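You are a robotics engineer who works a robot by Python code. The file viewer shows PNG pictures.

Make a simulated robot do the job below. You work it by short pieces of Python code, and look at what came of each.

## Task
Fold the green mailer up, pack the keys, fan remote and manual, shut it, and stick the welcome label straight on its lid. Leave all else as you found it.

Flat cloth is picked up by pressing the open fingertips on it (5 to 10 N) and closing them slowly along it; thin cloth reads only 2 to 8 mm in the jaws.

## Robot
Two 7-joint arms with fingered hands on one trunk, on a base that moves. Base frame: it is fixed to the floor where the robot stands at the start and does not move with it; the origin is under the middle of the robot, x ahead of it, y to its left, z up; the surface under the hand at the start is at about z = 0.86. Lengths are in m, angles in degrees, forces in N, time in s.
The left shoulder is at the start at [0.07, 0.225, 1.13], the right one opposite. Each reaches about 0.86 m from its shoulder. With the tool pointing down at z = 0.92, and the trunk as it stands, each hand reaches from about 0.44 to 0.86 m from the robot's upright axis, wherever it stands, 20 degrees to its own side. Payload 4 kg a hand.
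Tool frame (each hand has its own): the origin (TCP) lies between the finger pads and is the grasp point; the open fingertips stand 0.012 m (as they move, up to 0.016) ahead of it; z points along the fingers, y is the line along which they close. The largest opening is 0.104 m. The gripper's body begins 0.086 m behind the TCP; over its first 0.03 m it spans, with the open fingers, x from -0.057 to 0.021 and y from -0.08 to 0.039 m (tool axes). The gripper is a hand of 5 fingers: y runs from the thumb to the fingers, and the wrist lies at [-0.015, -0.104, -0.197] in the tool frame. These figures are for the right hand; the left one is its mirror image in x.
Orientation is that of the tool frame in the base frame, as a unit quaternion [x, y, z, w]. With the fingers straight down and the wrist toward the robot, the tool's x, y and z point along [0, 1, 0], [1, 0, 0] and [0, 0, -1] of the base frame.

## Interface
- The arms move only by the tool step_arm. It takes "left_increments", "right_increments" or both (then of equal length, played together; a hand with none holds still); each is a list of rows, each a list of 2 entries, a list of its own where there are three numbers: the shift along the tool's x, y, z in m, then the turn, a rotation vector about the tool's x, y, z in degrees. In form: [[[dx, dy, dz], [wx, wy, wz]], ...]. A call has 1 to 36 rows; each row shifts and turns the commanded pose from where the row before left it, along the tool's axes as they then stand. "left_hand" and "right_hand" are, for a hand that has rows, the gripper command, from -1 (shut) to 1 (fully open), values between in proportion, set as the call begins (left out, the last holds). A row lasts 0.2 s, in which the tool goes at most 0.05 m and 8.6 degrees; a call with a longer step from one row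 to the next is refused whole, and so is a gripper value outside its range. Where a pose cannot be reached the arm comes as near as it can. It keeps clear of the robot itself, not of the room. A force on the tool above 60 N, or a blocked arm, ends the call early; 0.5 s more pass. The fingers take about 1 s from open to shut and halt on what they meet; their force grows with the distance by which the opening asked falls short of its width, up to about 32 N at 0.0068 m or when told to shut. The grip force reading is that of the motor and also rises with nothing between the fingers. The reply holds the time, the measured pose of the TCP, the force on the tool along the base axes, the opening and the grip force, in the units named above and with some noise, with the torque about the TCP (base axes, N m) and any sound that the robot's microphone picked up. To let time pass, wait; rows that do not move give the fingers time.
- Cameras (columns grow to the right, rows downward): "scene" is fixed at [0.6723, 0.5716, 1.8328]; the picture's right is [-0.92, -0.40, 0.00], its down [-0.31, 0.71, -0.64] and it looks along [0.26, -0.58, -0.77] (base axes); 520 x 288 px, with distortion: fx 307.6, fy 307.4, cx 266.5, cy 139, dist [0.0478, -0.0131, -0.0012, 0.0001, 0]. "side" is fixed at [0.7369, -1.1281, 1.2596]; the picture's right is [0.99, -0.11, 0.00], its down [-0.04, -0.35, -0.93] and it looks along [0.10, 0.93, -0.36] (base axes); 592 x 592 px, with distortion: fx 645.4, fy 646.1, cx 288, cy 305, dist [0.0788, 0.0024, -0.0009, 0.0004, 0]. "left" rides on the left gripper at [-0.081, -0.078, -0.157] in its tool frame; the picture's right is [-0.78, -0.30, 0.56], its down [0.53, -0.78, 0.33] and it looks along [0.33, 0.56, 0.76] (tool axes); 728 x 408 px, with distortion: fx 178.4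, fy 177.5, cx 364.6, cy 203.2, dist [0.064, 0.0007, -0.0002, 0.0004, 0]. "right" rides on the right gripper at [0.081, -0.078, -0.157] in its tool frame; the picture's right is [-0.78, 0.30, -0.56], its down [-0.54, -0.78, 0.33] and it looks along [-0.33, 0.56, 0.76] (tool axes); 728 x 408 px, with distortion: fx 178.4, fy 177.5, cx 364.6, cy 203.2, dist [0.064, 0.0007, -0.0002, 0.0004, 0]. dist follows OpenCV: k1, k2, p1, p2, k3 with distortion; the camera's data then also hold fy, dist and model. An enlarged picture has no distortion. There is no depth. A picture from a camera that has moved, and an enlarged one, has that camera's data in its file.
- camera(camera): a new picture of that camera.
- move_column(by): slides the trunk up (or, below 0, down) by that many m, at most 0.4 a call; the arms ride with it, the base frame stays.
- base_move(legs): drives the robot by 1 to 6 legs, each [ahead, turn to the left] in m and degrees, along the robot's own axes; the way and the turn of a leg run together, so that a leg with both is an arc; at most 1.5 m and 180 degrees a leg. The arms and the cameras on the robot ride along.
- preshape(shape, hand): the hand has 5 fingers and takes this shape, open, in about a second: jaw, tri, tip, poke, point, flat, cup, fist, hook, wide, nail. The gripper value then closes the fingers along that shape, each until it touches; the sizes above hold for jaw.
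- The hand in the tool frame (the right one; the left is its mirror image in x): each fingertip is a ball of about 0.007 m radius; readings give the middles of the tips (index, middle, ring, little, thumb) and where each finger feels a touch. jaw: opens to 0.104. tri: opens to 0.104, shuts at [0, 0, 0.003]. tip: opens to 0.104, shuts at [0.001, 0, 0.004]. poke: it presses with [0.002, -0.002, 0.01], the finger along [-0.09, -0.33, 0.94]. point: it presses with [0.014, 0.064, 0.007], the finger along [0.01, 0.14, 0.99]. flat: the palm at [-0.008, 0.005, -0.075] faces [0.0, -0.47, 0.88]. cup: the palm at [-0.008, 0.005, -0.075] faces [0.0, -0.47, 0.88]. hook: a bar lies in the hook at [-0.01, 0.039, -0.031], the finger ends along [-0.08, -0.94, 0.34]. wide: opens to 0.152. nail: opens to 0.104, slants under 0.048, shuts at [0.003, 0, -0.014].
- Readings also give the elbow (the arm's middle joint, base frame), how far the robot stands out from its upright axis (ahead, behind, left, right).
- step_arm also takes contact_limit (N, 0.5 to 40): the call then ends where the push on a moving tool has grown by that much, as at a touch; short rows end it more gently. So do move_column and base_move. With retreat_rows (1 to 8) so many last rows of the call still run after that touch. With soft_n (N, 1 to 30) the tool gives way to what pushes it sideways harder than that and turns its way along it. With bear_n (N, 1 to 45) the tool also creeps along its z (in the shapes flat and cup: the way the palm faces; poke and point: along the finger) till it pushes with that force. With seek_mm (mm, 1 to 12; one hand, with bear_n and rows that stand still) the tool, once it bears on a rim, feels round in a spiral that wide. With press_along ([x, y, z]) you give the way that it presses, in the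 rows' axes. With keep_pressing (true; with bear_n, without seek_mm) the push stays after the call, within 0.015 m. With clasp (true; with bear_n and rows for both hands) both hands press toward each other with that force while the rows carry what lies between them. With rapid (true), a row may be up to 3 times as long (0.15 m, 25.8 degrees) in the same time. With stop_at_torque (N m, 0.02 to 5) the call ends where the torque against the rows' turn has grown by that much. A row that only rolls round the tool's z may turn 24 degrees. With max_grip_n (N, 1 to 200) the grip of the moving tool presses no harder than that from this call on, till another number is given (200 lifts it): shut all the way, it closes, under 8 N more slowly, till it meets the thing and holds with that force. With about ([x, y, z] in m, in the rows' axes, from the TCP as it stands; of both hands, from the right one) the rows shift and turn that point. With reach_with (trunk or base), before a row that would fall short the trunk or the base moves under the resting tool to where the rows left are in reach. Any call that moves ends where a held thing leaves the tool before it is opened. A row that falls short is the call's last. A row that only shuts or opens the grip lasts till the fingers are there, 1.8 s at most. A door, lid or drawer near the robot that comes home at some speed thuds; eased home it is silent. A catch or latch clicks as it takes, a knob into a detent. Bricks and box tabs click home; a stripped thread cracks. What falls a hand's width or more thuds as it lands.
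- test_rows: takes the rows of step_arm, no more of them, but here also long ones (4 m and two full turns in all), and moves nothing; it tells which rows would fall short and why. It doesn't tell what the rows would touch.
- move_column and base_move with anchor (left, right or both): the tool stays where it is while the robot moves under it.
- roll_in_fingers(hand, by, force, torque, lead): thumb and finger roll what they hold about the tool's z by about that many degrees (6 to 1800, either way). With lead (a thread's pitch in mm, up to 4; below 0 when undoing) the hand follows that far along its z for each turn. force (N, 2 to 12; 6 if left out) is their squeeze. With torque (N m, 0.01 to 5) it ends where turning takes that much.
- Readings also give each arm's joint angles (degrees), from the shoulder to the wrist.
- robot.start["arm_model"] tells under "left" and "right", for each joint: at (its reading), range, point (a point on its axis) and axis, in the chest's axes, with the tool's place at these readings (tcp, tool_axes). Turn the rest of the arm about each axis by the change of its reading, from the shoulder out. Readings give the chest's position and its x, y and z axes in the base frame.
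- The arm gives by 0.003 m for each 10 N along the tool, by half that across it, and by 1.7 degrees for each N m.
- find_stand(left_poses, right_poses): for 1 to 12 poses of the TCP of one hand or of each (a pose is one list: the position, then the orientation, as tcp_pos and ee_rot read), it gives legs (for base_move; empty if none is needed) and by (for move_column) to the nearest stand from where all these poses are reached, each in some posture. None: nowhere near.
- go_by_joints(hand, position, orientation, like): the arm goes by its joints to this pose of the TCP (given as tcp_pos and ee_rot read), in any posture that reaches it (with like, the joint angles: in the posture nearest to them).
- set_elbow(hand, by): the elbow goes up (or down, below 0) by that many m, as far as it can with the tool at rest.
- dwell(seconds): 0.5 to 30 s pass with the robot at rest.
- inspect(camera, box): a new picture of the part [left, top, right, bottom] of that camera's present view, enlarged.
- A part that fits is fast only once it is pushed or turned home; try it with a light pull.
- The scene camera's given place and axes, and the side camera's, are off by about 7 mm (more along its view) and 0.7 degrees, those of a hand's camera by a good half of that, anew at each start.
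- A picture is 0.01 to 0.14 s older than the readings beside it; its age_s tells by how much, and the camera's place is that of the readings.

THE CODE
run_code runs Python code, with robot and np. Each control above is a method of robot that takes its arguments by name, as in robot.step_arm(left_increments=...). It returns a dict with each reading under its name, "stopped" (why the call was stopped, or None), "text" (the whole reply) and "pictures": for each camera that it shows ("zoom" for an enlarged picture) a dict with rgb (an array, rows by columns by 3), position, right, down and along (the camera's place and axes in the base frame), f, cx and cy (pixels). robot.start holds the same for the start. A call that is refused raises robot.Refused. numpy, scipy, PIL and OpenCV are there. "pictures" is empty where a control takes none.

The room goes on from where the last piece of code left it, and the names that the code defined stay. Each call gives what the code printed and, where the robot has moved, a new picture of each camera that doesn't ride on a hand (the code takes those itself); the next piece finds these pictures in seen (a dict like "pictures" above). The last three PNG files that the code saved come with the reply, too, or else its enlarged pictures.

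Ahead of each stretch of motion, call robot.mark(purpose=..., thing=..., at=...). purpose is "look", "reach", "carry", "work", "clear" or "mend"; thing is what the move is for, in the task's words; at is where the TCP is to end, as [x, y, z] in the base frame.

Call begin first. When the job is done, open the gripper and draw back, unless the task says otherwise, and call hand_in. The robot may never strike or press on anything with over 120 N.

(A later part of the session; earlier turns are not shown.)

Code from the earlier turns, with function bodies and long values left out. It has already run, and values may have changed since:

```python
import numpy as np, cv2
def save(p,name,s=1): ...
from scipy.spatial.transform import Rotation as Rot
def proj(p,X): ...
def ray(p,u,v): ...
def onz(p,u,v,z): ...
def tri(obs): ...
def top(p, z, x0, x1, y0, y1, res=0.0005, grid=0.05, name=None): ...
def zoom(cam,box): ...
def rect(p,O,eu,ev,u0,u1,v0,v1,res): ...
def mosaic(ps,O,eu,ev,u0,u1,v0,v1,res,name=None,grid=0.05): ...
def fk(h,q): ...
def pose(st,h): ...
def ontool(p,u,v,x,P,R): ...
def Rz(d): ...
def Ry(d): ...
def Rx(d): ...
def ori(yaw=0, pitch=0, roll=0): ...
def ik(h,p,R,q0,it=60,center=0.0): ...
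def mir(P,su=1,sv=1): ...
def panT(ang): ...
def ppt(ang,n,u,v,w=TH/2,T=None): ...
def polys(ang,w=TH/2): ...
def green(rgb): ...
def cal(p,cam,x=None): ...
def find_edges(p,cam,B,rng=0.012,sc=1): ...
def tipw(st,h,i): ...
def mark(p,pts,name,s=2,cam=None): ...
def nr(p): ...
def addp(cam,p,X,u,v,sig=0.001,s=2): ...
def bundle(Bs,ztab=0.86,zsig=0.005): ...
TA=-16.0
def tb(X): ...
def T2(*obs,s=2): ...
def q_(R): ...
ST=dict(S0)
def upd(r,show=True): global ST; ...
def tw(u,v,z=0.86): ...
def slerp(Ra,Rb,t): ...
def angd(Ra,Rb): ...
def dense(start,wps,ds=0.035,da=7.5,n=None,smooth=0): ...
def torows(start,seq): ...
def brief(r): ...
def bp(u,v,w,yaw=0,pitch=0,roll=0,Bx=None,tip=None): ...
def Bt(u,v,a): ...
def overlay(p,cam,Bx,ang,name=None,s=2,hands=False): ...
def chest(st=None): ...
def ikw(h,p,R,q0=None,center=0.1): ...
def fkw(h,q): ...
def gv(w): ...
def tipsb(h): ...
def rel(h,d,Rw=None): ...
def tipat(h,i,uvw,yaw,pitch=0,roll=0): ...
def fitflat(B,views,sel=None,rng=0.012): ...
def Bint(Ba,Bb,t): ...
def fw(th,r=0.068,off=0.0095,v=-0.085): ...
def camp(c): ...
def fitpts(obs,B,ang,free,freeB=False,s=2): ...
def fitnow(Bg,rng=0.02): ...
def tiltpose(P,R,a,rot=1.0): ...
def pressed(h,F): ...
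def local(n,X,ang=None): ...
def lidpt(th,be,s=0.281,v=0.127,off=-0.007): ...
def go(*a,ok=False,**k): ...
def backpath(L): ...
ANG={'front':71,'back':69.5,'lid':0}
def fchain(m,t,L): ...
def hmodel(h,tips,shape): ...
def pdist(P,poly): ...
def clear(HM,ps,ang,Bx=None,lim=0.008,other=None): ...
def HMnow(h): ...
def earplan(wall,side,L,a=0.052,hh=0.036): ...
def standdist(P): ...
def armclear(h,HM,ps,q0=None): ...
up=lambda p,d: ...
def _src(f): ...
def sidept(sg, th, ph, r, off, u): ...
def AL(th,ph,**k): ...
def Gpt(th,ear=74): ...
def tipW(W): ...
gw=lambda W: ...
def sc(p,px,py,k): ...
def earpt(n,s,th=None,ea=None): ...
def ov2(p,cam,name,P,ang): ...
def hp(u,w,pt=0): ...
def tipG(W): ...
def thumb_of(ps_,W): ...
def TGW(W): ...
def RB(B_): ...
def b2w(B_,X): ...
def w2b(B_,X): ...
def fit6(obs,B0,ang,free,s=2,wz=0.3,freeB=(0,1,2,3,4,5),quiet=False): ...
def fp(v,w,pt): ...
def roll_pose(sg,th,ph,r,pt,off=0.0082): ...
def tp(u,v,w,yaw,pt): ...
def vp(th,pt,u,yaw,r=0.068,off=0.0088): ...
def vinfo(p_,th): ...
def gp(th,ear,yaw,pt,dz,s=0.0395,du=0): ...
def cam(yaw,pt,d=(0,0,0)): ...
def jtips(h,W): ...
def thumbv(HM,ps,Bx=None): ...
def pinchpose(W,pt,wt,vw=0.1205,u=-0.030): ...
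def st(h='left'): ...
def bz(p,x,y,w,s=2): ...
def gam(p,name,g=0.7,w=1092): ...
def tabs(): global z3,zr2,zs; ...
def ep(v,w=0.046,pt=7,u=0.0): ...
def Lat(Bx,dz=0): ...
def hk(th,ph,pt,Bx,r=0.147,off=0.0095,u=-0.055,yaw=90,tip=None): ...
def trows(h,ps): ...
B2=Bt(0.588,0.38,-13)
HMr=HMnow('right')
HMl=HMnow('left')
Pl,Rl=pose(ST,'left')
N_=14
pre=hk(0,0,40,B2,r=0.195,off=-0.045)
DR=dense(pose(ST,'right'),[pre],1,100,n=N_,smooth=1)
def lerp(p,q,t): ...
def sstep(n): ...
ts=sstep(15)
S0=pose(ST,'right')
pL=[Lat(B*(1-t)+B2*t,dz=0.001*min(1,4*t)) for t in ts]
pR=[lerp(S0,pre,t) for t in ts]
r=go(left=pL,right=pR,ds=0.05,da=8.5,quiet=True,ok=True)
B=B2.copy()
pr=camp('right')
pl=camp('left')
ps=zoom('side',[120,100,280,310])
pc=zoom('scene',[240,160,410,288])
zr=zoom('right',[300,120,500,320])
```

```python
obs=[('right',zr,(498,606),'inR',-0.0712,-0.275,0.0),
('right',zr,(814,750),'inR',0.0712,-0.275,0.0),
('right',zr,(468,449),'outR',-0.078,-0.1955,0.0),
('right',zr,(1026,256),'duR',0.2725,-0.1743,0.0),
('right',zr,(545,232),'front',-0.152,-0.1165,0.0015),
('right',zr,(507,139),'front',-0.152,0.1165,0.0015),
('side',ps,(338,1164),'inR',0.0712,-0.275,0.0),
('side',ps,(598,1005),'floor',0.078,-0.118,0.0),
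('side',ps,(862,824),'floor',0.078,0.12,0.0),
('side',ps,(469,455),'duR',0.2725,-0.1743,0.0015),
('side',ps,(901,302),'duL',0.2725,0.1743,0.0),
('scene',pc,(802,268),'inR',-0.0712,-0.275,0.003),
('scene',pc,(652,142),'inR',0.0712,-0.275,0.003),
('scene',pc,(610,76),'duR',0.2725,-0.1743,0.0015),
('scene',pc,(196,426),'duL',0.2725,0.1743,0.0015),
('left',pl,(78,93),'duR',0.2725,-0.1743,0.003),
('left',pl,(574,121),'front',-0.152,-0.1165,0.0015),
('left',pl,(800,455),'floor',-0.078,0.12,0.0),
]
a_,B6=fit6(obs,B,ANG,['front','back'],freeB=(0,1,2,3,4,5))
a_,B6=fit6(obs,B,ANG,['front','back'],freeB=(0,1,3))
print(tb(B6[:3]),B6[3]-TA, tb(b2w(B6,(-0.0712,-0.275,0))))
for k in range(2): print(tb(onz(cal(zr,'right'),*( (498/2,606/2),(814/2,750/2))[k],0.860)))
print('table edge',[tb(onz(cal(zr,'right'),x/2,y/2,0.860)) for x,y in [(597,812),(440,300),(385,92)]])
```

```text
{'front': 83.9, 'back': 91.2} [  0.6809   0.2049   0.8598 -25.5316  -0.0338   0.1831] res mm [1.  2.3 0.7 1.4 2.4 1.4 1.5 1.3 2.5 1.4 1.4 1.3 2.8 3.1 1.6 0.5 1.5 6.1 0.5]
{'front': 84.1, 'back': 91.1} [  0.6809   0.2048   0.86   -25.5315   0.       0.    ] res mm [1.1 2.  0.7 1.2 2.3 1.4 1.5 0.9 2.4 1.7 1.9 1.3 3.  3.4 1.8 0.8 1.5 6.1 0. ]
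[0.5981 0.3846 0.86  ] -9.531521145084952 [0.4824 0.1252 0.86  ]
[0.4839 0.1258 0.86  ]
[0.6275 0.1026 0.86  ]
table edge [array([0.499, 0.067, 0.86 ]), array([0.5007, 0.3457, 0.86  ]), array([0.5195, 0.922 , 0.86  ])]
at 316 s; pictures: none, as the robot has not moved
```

```python
B=np.array(B6[:4]); ANG.update(a_)
Pl,Rl=pose(ST,'left'); Lloc=(w2b(B,Pl),RB(B).T@Rl)
B3=Bt(0.581,0.3846,-11.8)
robot.mark(purpose='reach',thing='mailer right side panel',at=hk(0,0,40,B3,r=0.178,off=0.014)[0].tolist())
upd(robot.preshape(shape='nail',hand='right'),False)
ts=sstep(5); S0=pose(ST,'right'); pre=hk(0,0,40,B3,r=0.182,off=0.012)
pL=[Lat(B*(1-t)+B3*t) for t in ts]; pR=[lerp(S0,pre,t) for t in ts]
r=go(left=pL,right=pR,ds=0.05,da=8.5,quiet=True,ok=True,right_hand=gv(0.04),max_grip_n=17)
B=B3.copy(); brief(r); print(np.array(ST['right_fingertips']),tipsb('right'))
zr=zoom('right',[300,120,500,320]); pc=zoom('scene',[270,160,440,288])
overlay(zr,'right',B,ANG,'a.png'); overlay(pc,'scene',B,ANG,'b.png')
```

```text
t=318.3 stopped=None
   left_touch: [[-0.0056, 0.0073, 0.0035], [0.0103, 0.0053, 0.0051], [0.0277, 0.0022, 0.0011], -, [0.0003, -0.0048, 0.0013]]
   left joints allow a turn about the tool's z of: [140.0, -130.0]
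   right joints allow a turn about the tool's z of: [90.0, -120.0]
   left jaw box [-0.045   0.1119  0.0433] F [1.3 0.  3.2] w 0.0097 g 16.7 q [ 64  42 -76  95  89 -75 -58]
   right nail box [-0.0553 -0.2693 -0.0042] F [-0.  -0.1 -0.6] w 0.04 g 0.0 q [  -5   50  -18   93  131  -61 -101]
[[ 0.0019  0.0268 -0.0135]
 [-0.009  -0.0033 -0.048 ]
 [-0.025  -0.0064 -0.0569]
 [-0.0366 -0.0075 -0.0629]
 [ 0.0016 -0.0269 -0.0139]] [[-0.057  -0.2574  0.0234]
 [-0.046  -0.3026  0.0304]
 [-0.03   -0.3107  0.0352]
 [-0.0183 -0.3154  0.039 ]
 [-0.0569 -0.2989 -0.0108]]
at 318 s; pictures: scene, side, a.png, b.png
```

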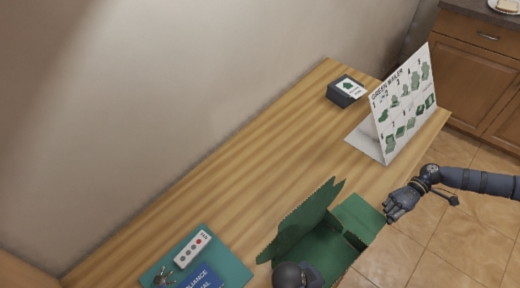

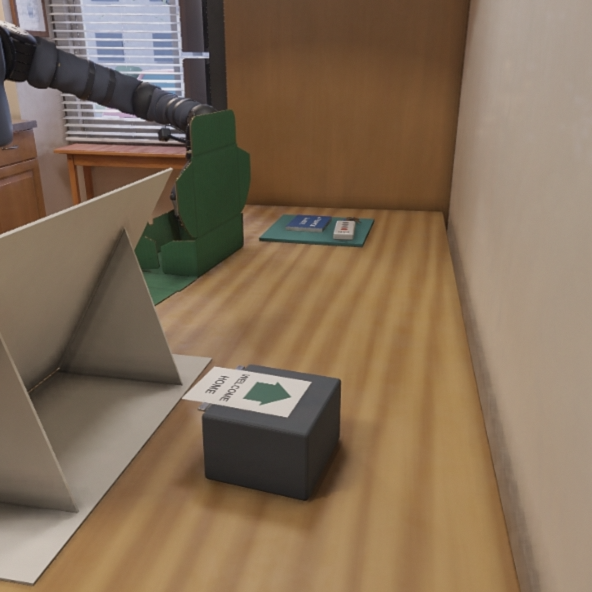

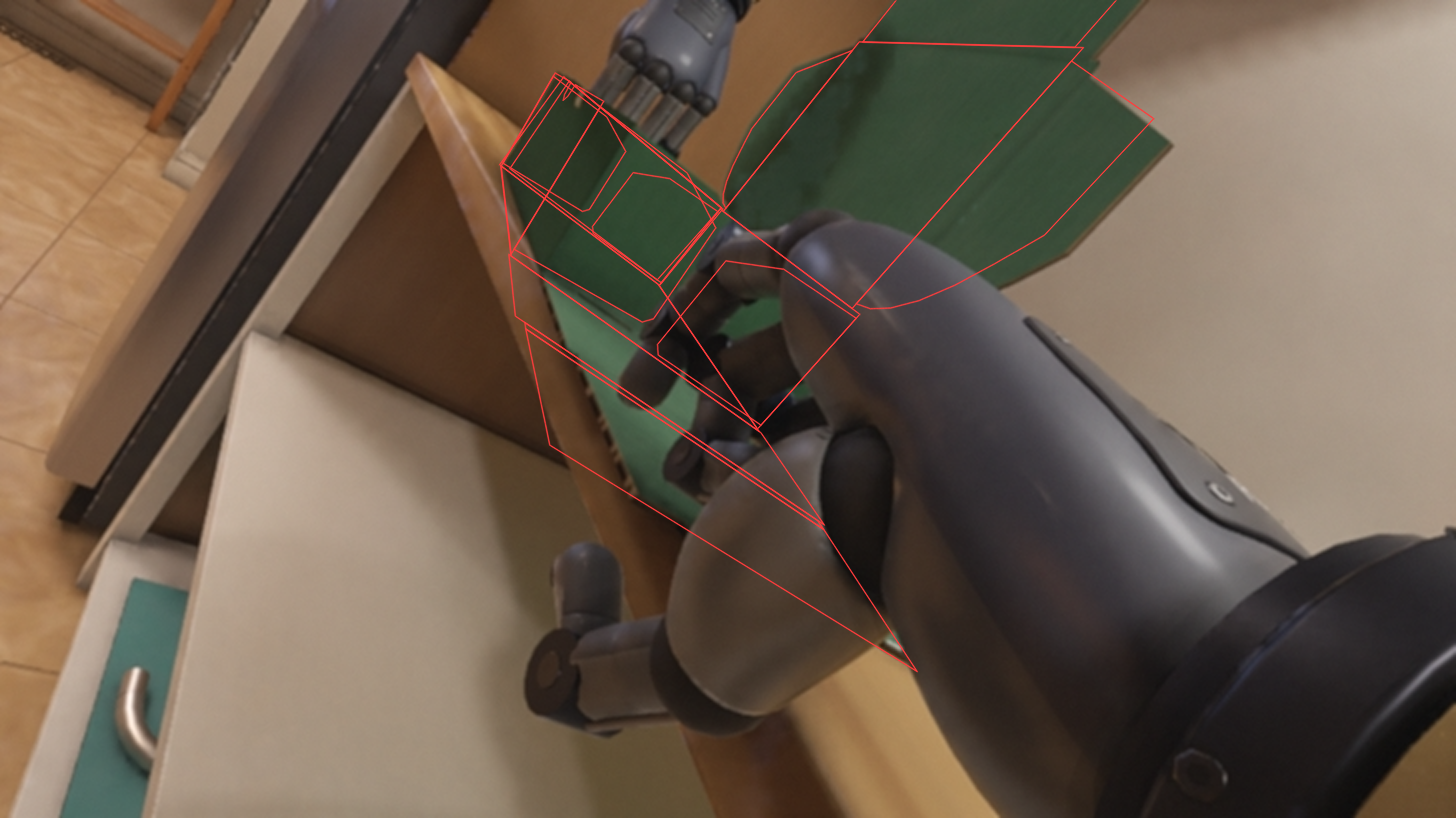

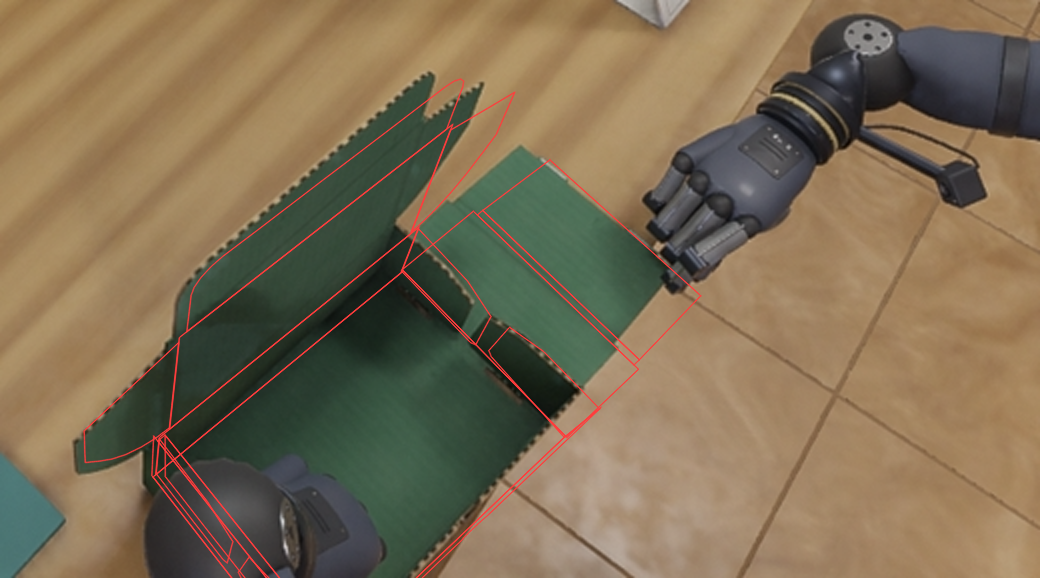

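```python
pl=camp('left'); save(pl,'a.png',2)
zq=zoom('right',[335,205,385,275]); gam(zq,'b.png',0.7,1456)
obs=[('right',zr,(636,494),'inR',-0.0712,-0.275,0.0),
('right',zr,(1172,145),'duR',0.2725,-0.1743,0.0),
('right',zr,(540,272),'floor',-0.078,-0.119,0.003),
('scene',pc,(521,146),'inR',0.0712,-0.275,0.003),
('scene',pc,(482,83),'duR',0.2725,-0.1743,0.0015),
('scene',pc,(74,442),'duL',0.2725,0.1743,0.0015),
('scene',pc,(452,201),'outR',0.078,-0.1955,0.003),
]
a_,B6=fit6(obs,B,ANG,['back'],freeB=(0,1,3))
print(tb(B6[:3]),B6[3]-TA, tb(b2w(B6,(-0.0712,-0.275,0))))
print(tb(onz(cal(zr,'right'),636/2,494/2,0.860)))
print('table edge',[tb(onz(cal(zr,'right'),x/2,y/2,0.860)) for x,y in [(880,812),(815,735),(500,195)]])
print([tb(tipw(ST,'right',i)) for i in (0,4)])
```

```text
{'back': 90.4} [  0.6713   0.2094   0.86   -24.3589   0.       0.    ] res mm [4.9 2.9 2.5 2.  3.2 0.6 3.2 0. ]
[0.5876 0.3863 0.86  ] -8.35893796088569 [0.4772 0.1246 0.86  ]
[0.4865 0.1294 0.86  ]
table edge [array([0.5165, 0.0492, 0.86  ]), array([0.5081, 0.064 , 0.86  ]), array([0.507 , 0.4124, 0.86  ])]
[array([0.4725, 0.1443, 0.8834]), array([0.4642, 0.1037, 0.8492])]
at 318 s; pictures: a.png, b.png
```

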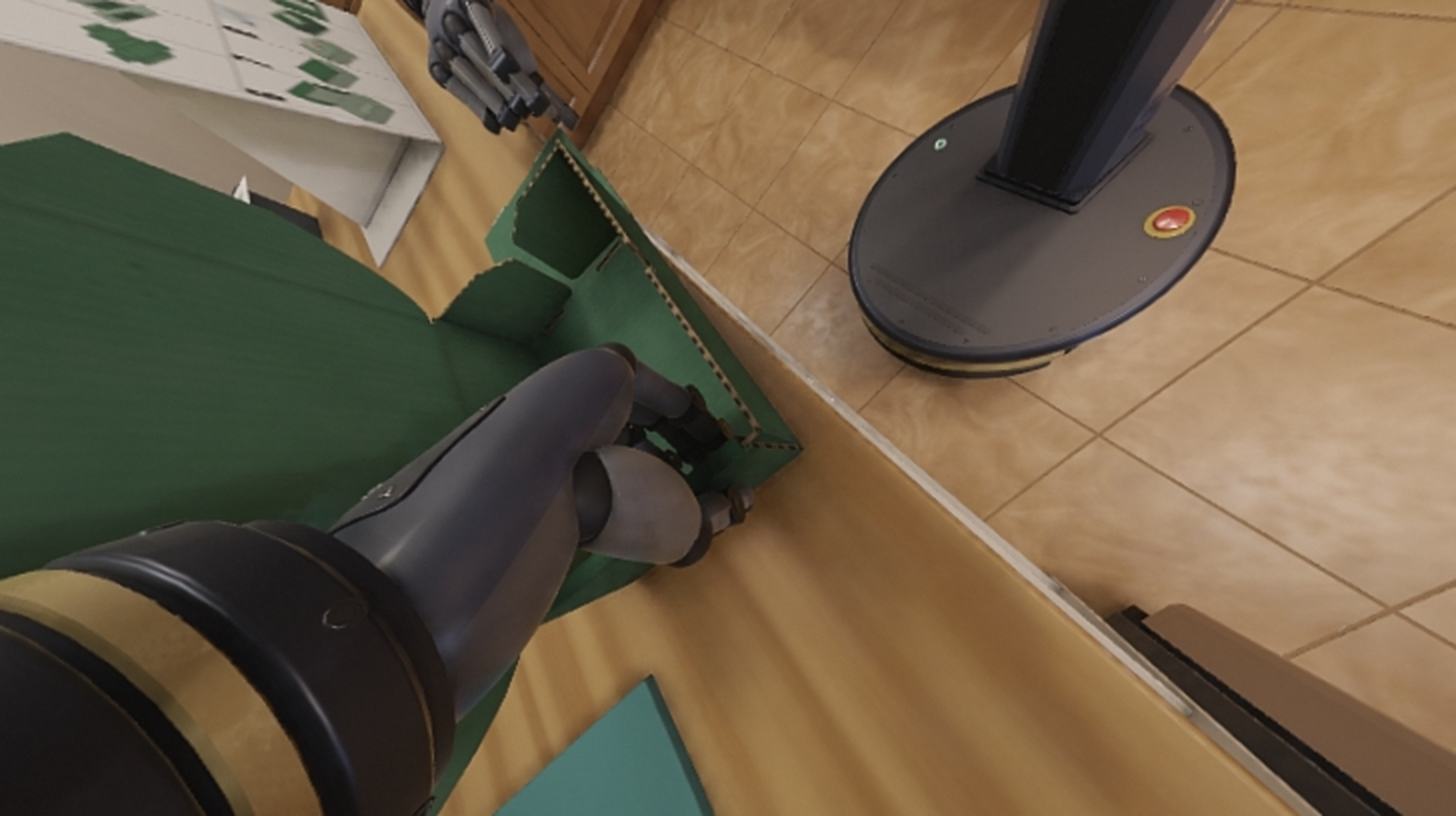

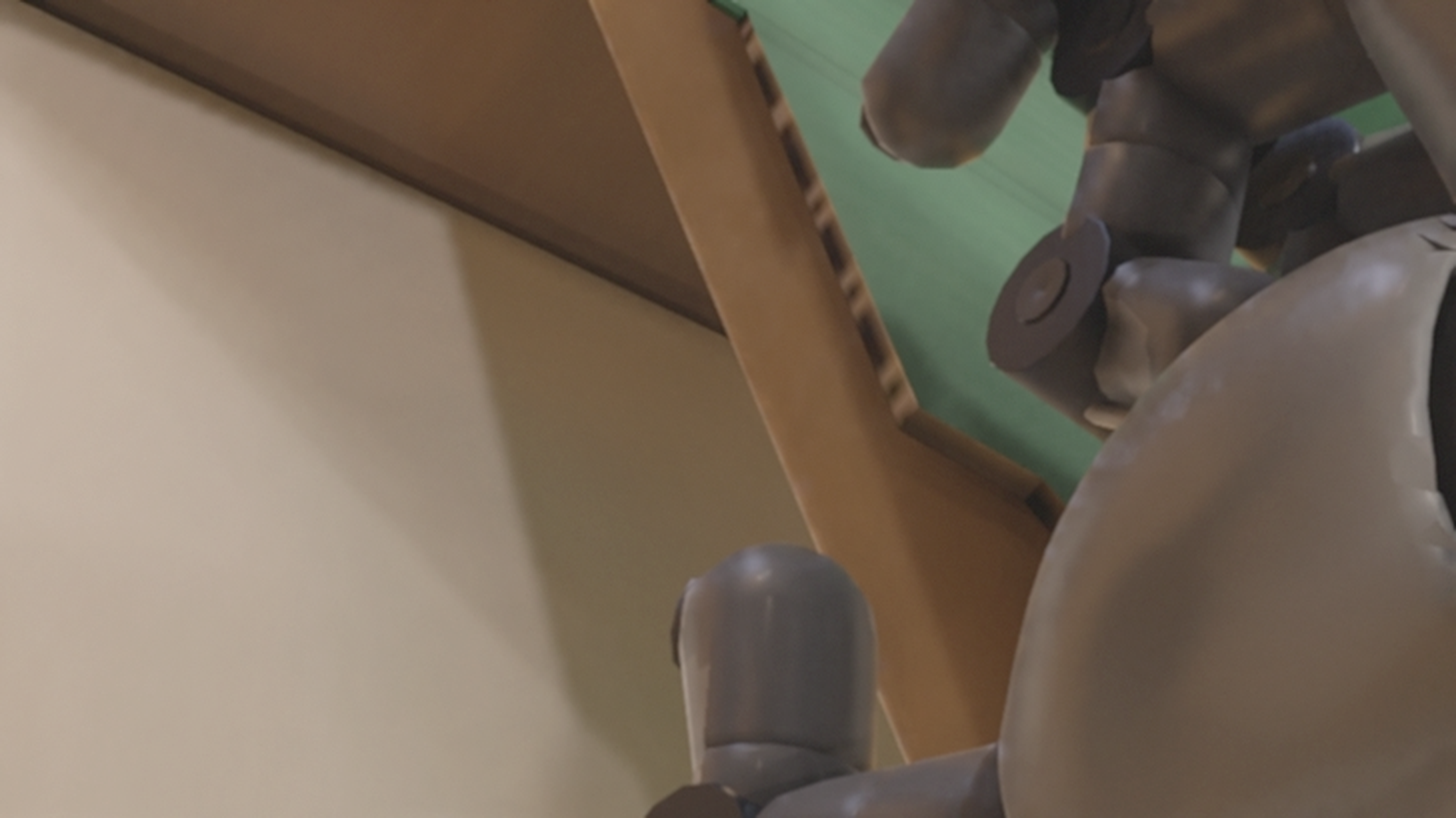

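```python
zl=zoom('left',[200,50,420,240]); ps=zoom('side',[120,100,280,310])
save(zl,'a.png',2); save(ps,'b.png',2)
```

```text
at 318 s; pictures: a.png, b.png
```

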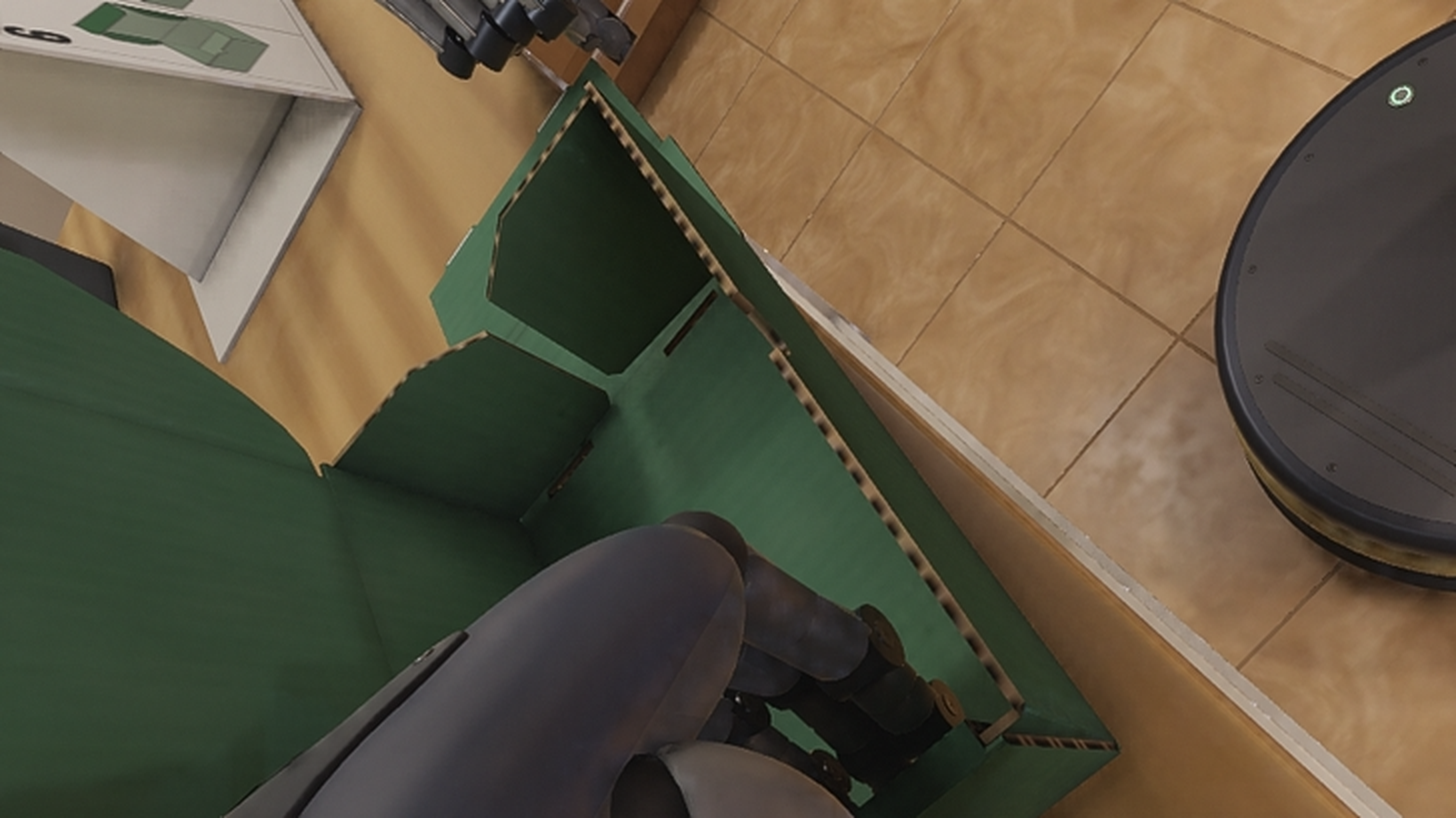

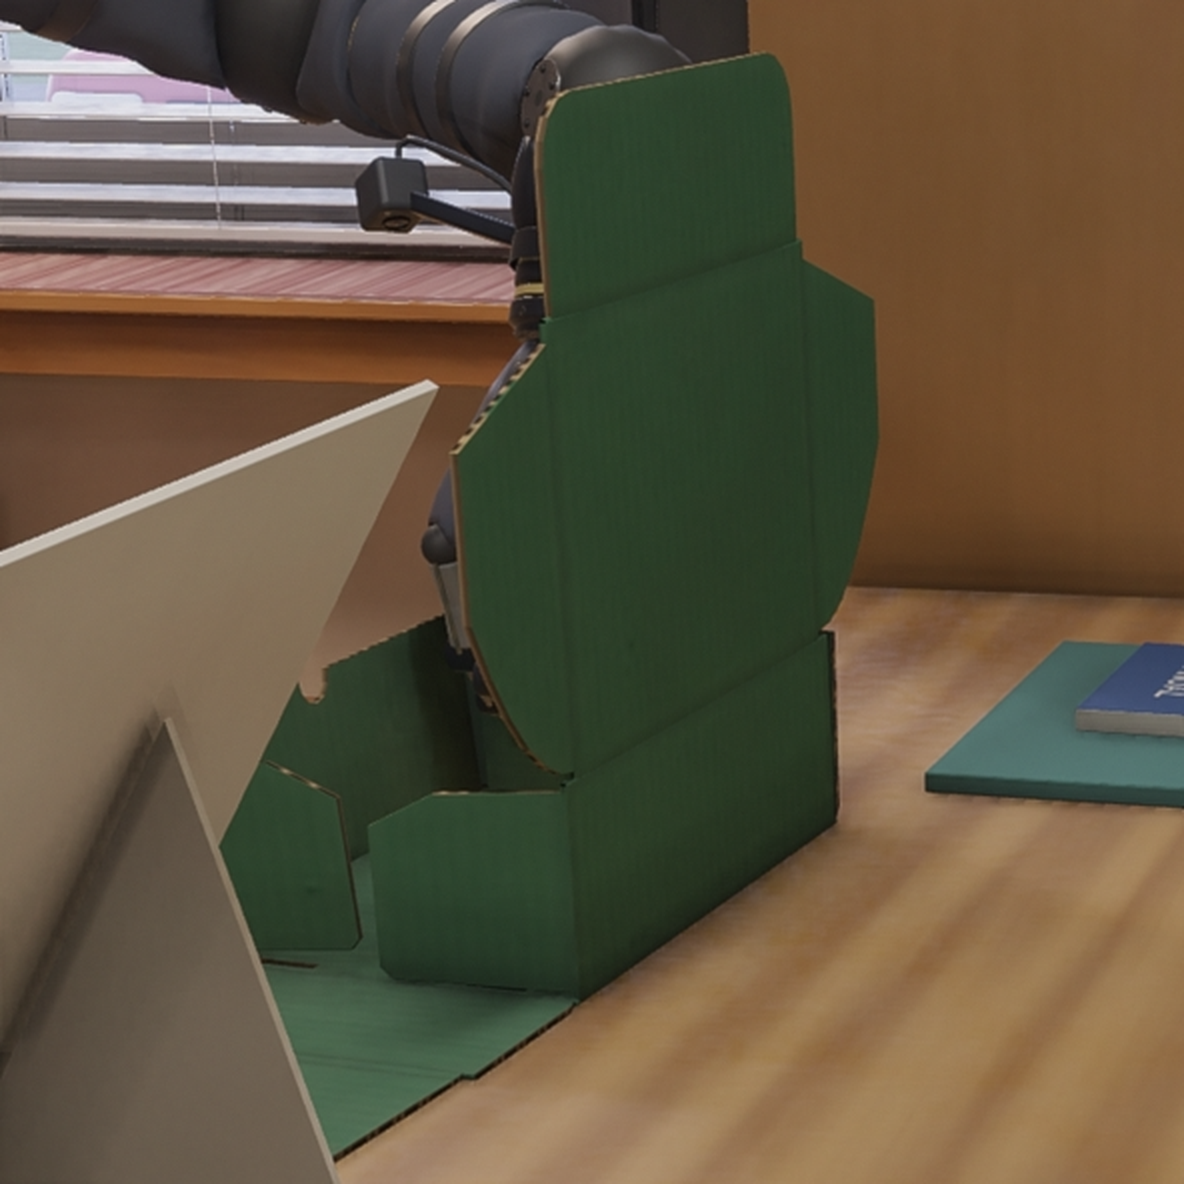

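```python
obs2=obs+[('left',zl,(594,57),'inR',-0.0712,-0.275,0.003),
('left',zl,(430,296),'inR',0.0712,-0.275,0.003),
('left',zl,(670,136),'outR',-0.078,-0.1955,0.003),
('left',zl,(1118,748),'floor',-0.078,0.1205,0.0015),
('left',zl,(590,85),'front',-0.152,-0.1165,0.0015),
('side',ps,(578,1002),'floor',0.078,-0.118,0.0),
('side',ps,(837,823),'floor',0.078,0.12,0.0),
('side',ps,(455,454),'duR',0.2725,-0.1743,0.0015),
('side',ps,(874,300),'duL',0.2725,0.1743,0.0),
('side',ps,(472,1078),'outR',0.078,-0.1955,0.0)]
a_,B6=fit6(obs2,B,ANG,['back','front'],freeB=(0,1,3))
B=np.array(B6[:4]); ANG.update(a_)
print(tb(B6[:3]),B6[3]-TA, 'corner',tb(b2w(B6,(-0.0712,-0.275,0))))
print('corner tri',tb(T2(('left',zl,594,57),('right',zr,638,489))[0]))
print('edge L',[tb(onz(cal(zl,'left'),x/2,y/2,0.860)) for x,y in [(1335,812),(1000,505),(560,88)]])
HMn=HMnow('right'); HMl=HMnow('left'); TTr=np.array([0.0016,-0.0269,-0.0139])
def AR(th,ph,**k):
    a=dict(ANG); a.update(outR=th,spR=min(ph,95),inR=max(ph-95,0)); a.update(k); return a
for th,ph,pt,off in [(0,0,40,0.013),(0,0,40,0.0095),(20,0,35,0.0095),(45,0,28,0.0095),(70,0,22,0.0095),(90,0,17,0.0095),(90,30,17,0.0095),(90,60,17,0.0095),(90,90,17,0.0095),(90,105,17,0.0095)]:
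    p_=hk(th,ph,pt,B,r=0.146,off=off,u=-0.062)
    print(th,ph,tb(p_[0]+p_[1]@TTr),clear(HMn,p_,AR(th,ph),lim=0.01,other=(HMl,pose(ST,'left'))))
```

```text
{'back': 90.6, 'front': 85.3} [  0.6717   0.2087   0.86   -24.3169   0.       0.    ] res mm [4.2 2.7 1.7 2.8 3.4 1.1 3.9 1.6 0.8 1.9 5.2 1.7 0.9 1.4 2.  1.8 0.8 0. ]
[0.5882 0.3858 0.86  ] -8.316855142071578 corner [0.478 0.124 0.86 ]
corner tri [0.4799 0.1245 0.8634]
edge L [array([0.5042, 0.5574, 0.86  ]), array([0.5042, 0.4357, 0.86  ]), array([0.4996, 0.1082, 0.86  ])]
0 0 [0.4885 0.1325 0.8485] thumb3-table:3 thumb3-inR:3 thumb2-table:5 thumb1-table:7 thumb2-inR:8
0 0 [0.4885 0.1325 0.852 ] thumb3-inR:0 thumb3-table:3 thumb2-table:5 thumb2-inR:6 thumb1-table:9
20 0 [0.4893 0.138  0.9025] thumb3-inR:0 thumb2-inR:10
45 0 [0.4937 0.1682 0.958 ] thumb3-inR:0
70 0 [0.5011 0.2188 0.9954] thumb3-inR:0
90 0 [0.5083 0.2676 1.0075] thumb3-inR:-0
90 30 [0.5135 0.3033 1.0029] thumb3-inR:-0
90 60 [0.5177 0.3319 0.981 ] thumb3-inR:-0
90 90 [0.5197 0.3458 0.9475] thumb3-inR:0 thumb2-inR:1
90 105 [0.5197 0.3459 0.9292] thumb2-inR:-6 thumb3-inR:-5
at 318 s; pictures: none, as the robot has not moved
```

```python
cmdL=up(pose(ST,'left'),(0,0,-0.007))
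pR=[hk(0,0,40,B,r=0.165,off=0.0135,u=-0.0645),hk(0,0,40,B,r=0.146,off=0.013,u=-0.0635)]
r=go(left=[cmdL],right=pR,ds=0.01,quiet=True); cmdR=pR[-1]
print(ST['text'].count('right_touch'),tipsb('right')[4],ST['right_wrist_force'],ST['left_wrist_force'])
pR=[hk(th,0,pt,B,r=0.146,u=-0.063) for th,pt in [(2,40),(8,38.5),(16,36),(26,33),(36,30.5)]]
robot.mark(purpose='work',thing='mailer right side wall',at=pR[-1][0].tolist())
r=go(right=pR,ds=0.012,start={'right':cmdR},still=2); cmdR=pR[-1]
zl=zoom('left',[200,30,420,240]); zr=zoom('right',[280,120,500,320]); ps=zoom('side',[120,100,280,310])
overlay(zl,'left',B,AR(36,0),'a.png'); overlay(zr,'right',B,AR(36,0),'b.png'); overlay(ps,'side',B,AR(36,0),'c.png',s=1)
```

```text
0 [-0.0629 -0.2678 -0.0109] [-0.4, 0.4, 0.4] [0.7, 1.1, 13.1]
t=323.2 stopped=None
   left_mean force: [0.32, 2.5, 12.69]
   left_touch: [[-0.006, 0.0058, 0.0043], [0.01, 0.0047, 0.0044], [0.0265, 0.0013, 0.0022], -, [0.0001, -0.0058, 0.0005]]
   right_mean force: [-0.67, -0.82, -0.75]
   right_touch: [-, -, -, -, [0.0016, -0.0215, -0.0172]]
   right joints allow a turn about the tool's z of: [30.0, -150.0]
   left jaw box [-0.0442  0.1123  0.0422] F [-0.9  1.8 12.7] w 0.01 g 16.6 q [ 63  42 -76  94  89 -74 -58]
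   right nail box [-0.0599 -0.2134  0.0816] F [ 0.2 -1.3 -0.5] w 0.0412 g 0.0 q [ 12  57 -28 109 118 -53 -74]
at 323 s; pictures: scene, side, a.png, b.png, c.png
```

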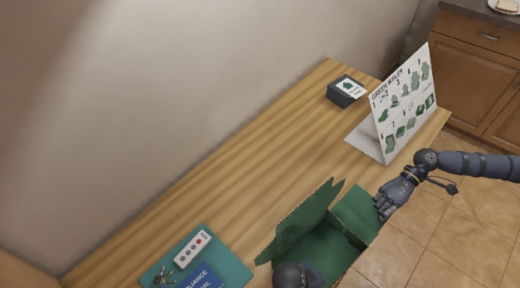

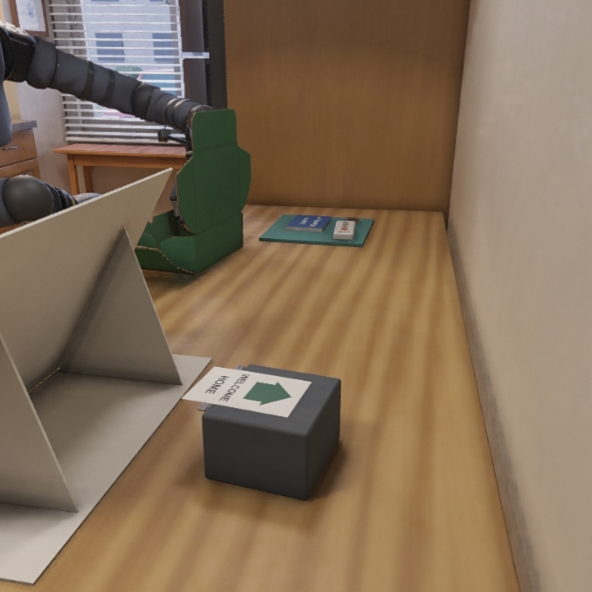

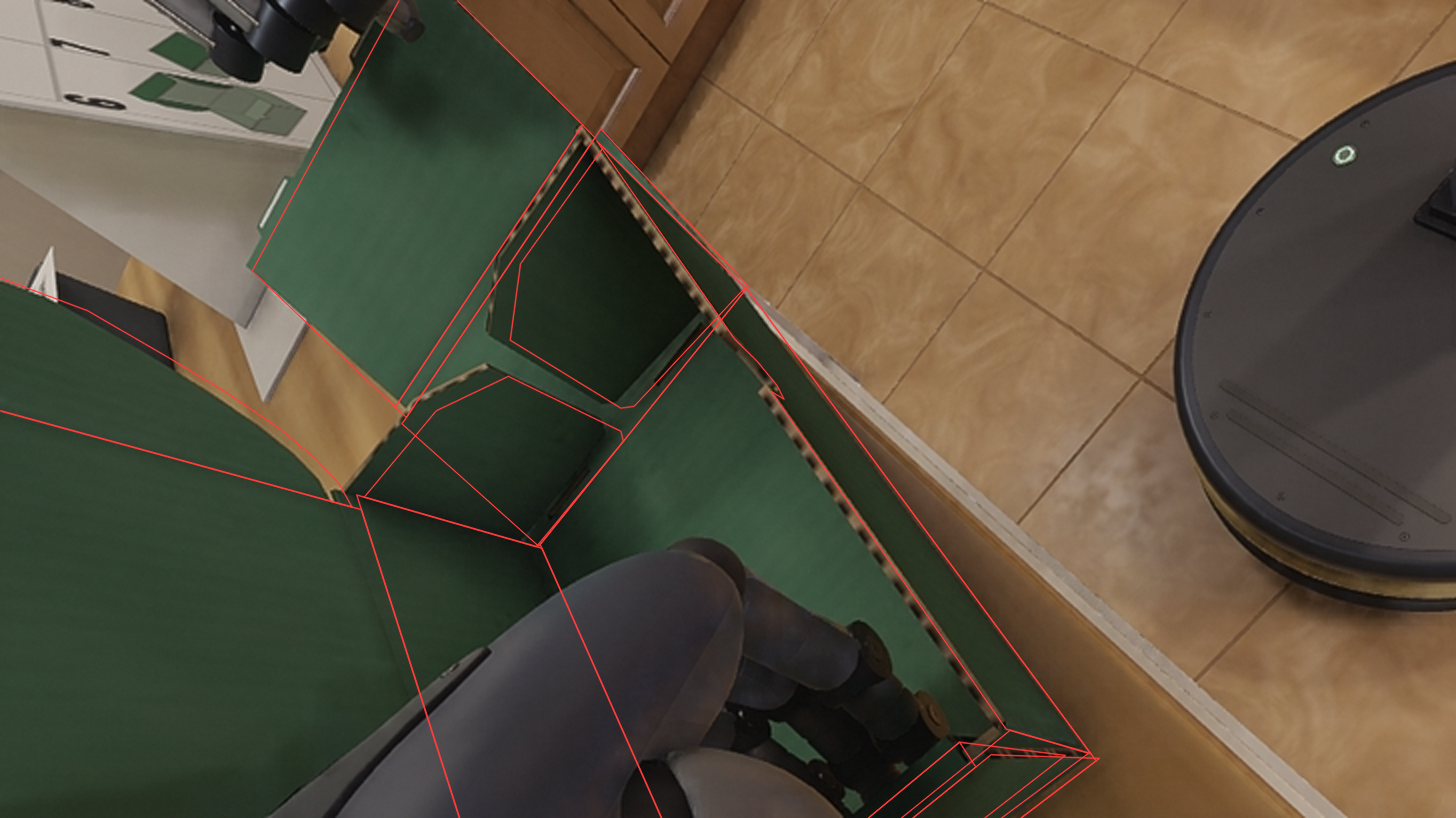

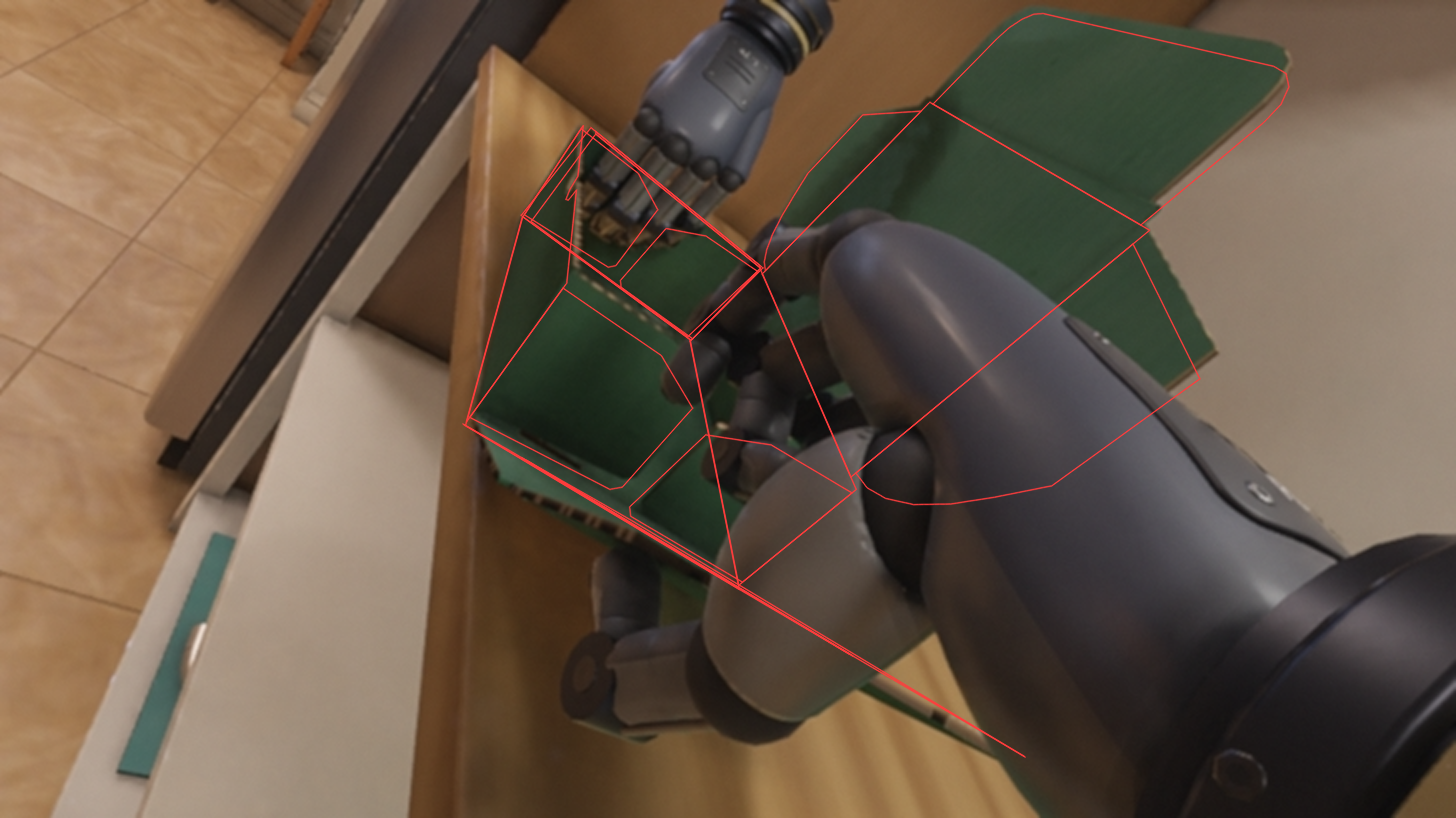

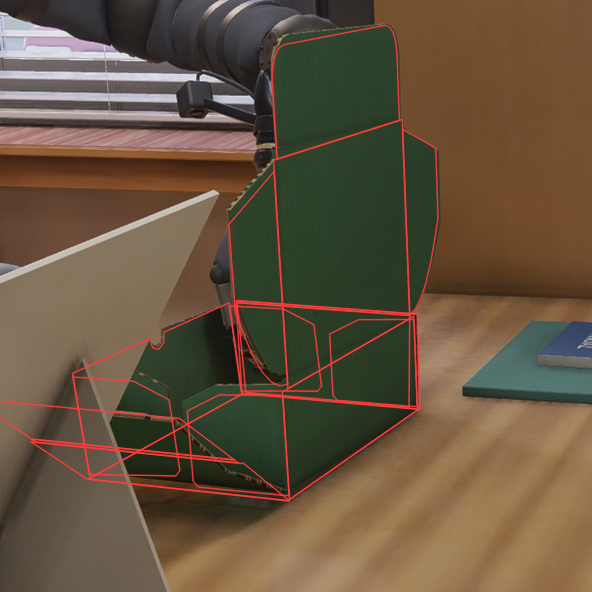

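```python
zs=zoom('side',[130,215,215,290]); gam(zs,'a.png',0.7,1184)
zl2=zoom('left',[240,90,340,170]); gam(zl2,'b.png',0.6,1456)
zr2=zoom('right',[325,205,390,270]); gam(zr2,'c.png',0.6,1456)
```

```text
at 323 s; pictures: a.png, b.png, c.png
```

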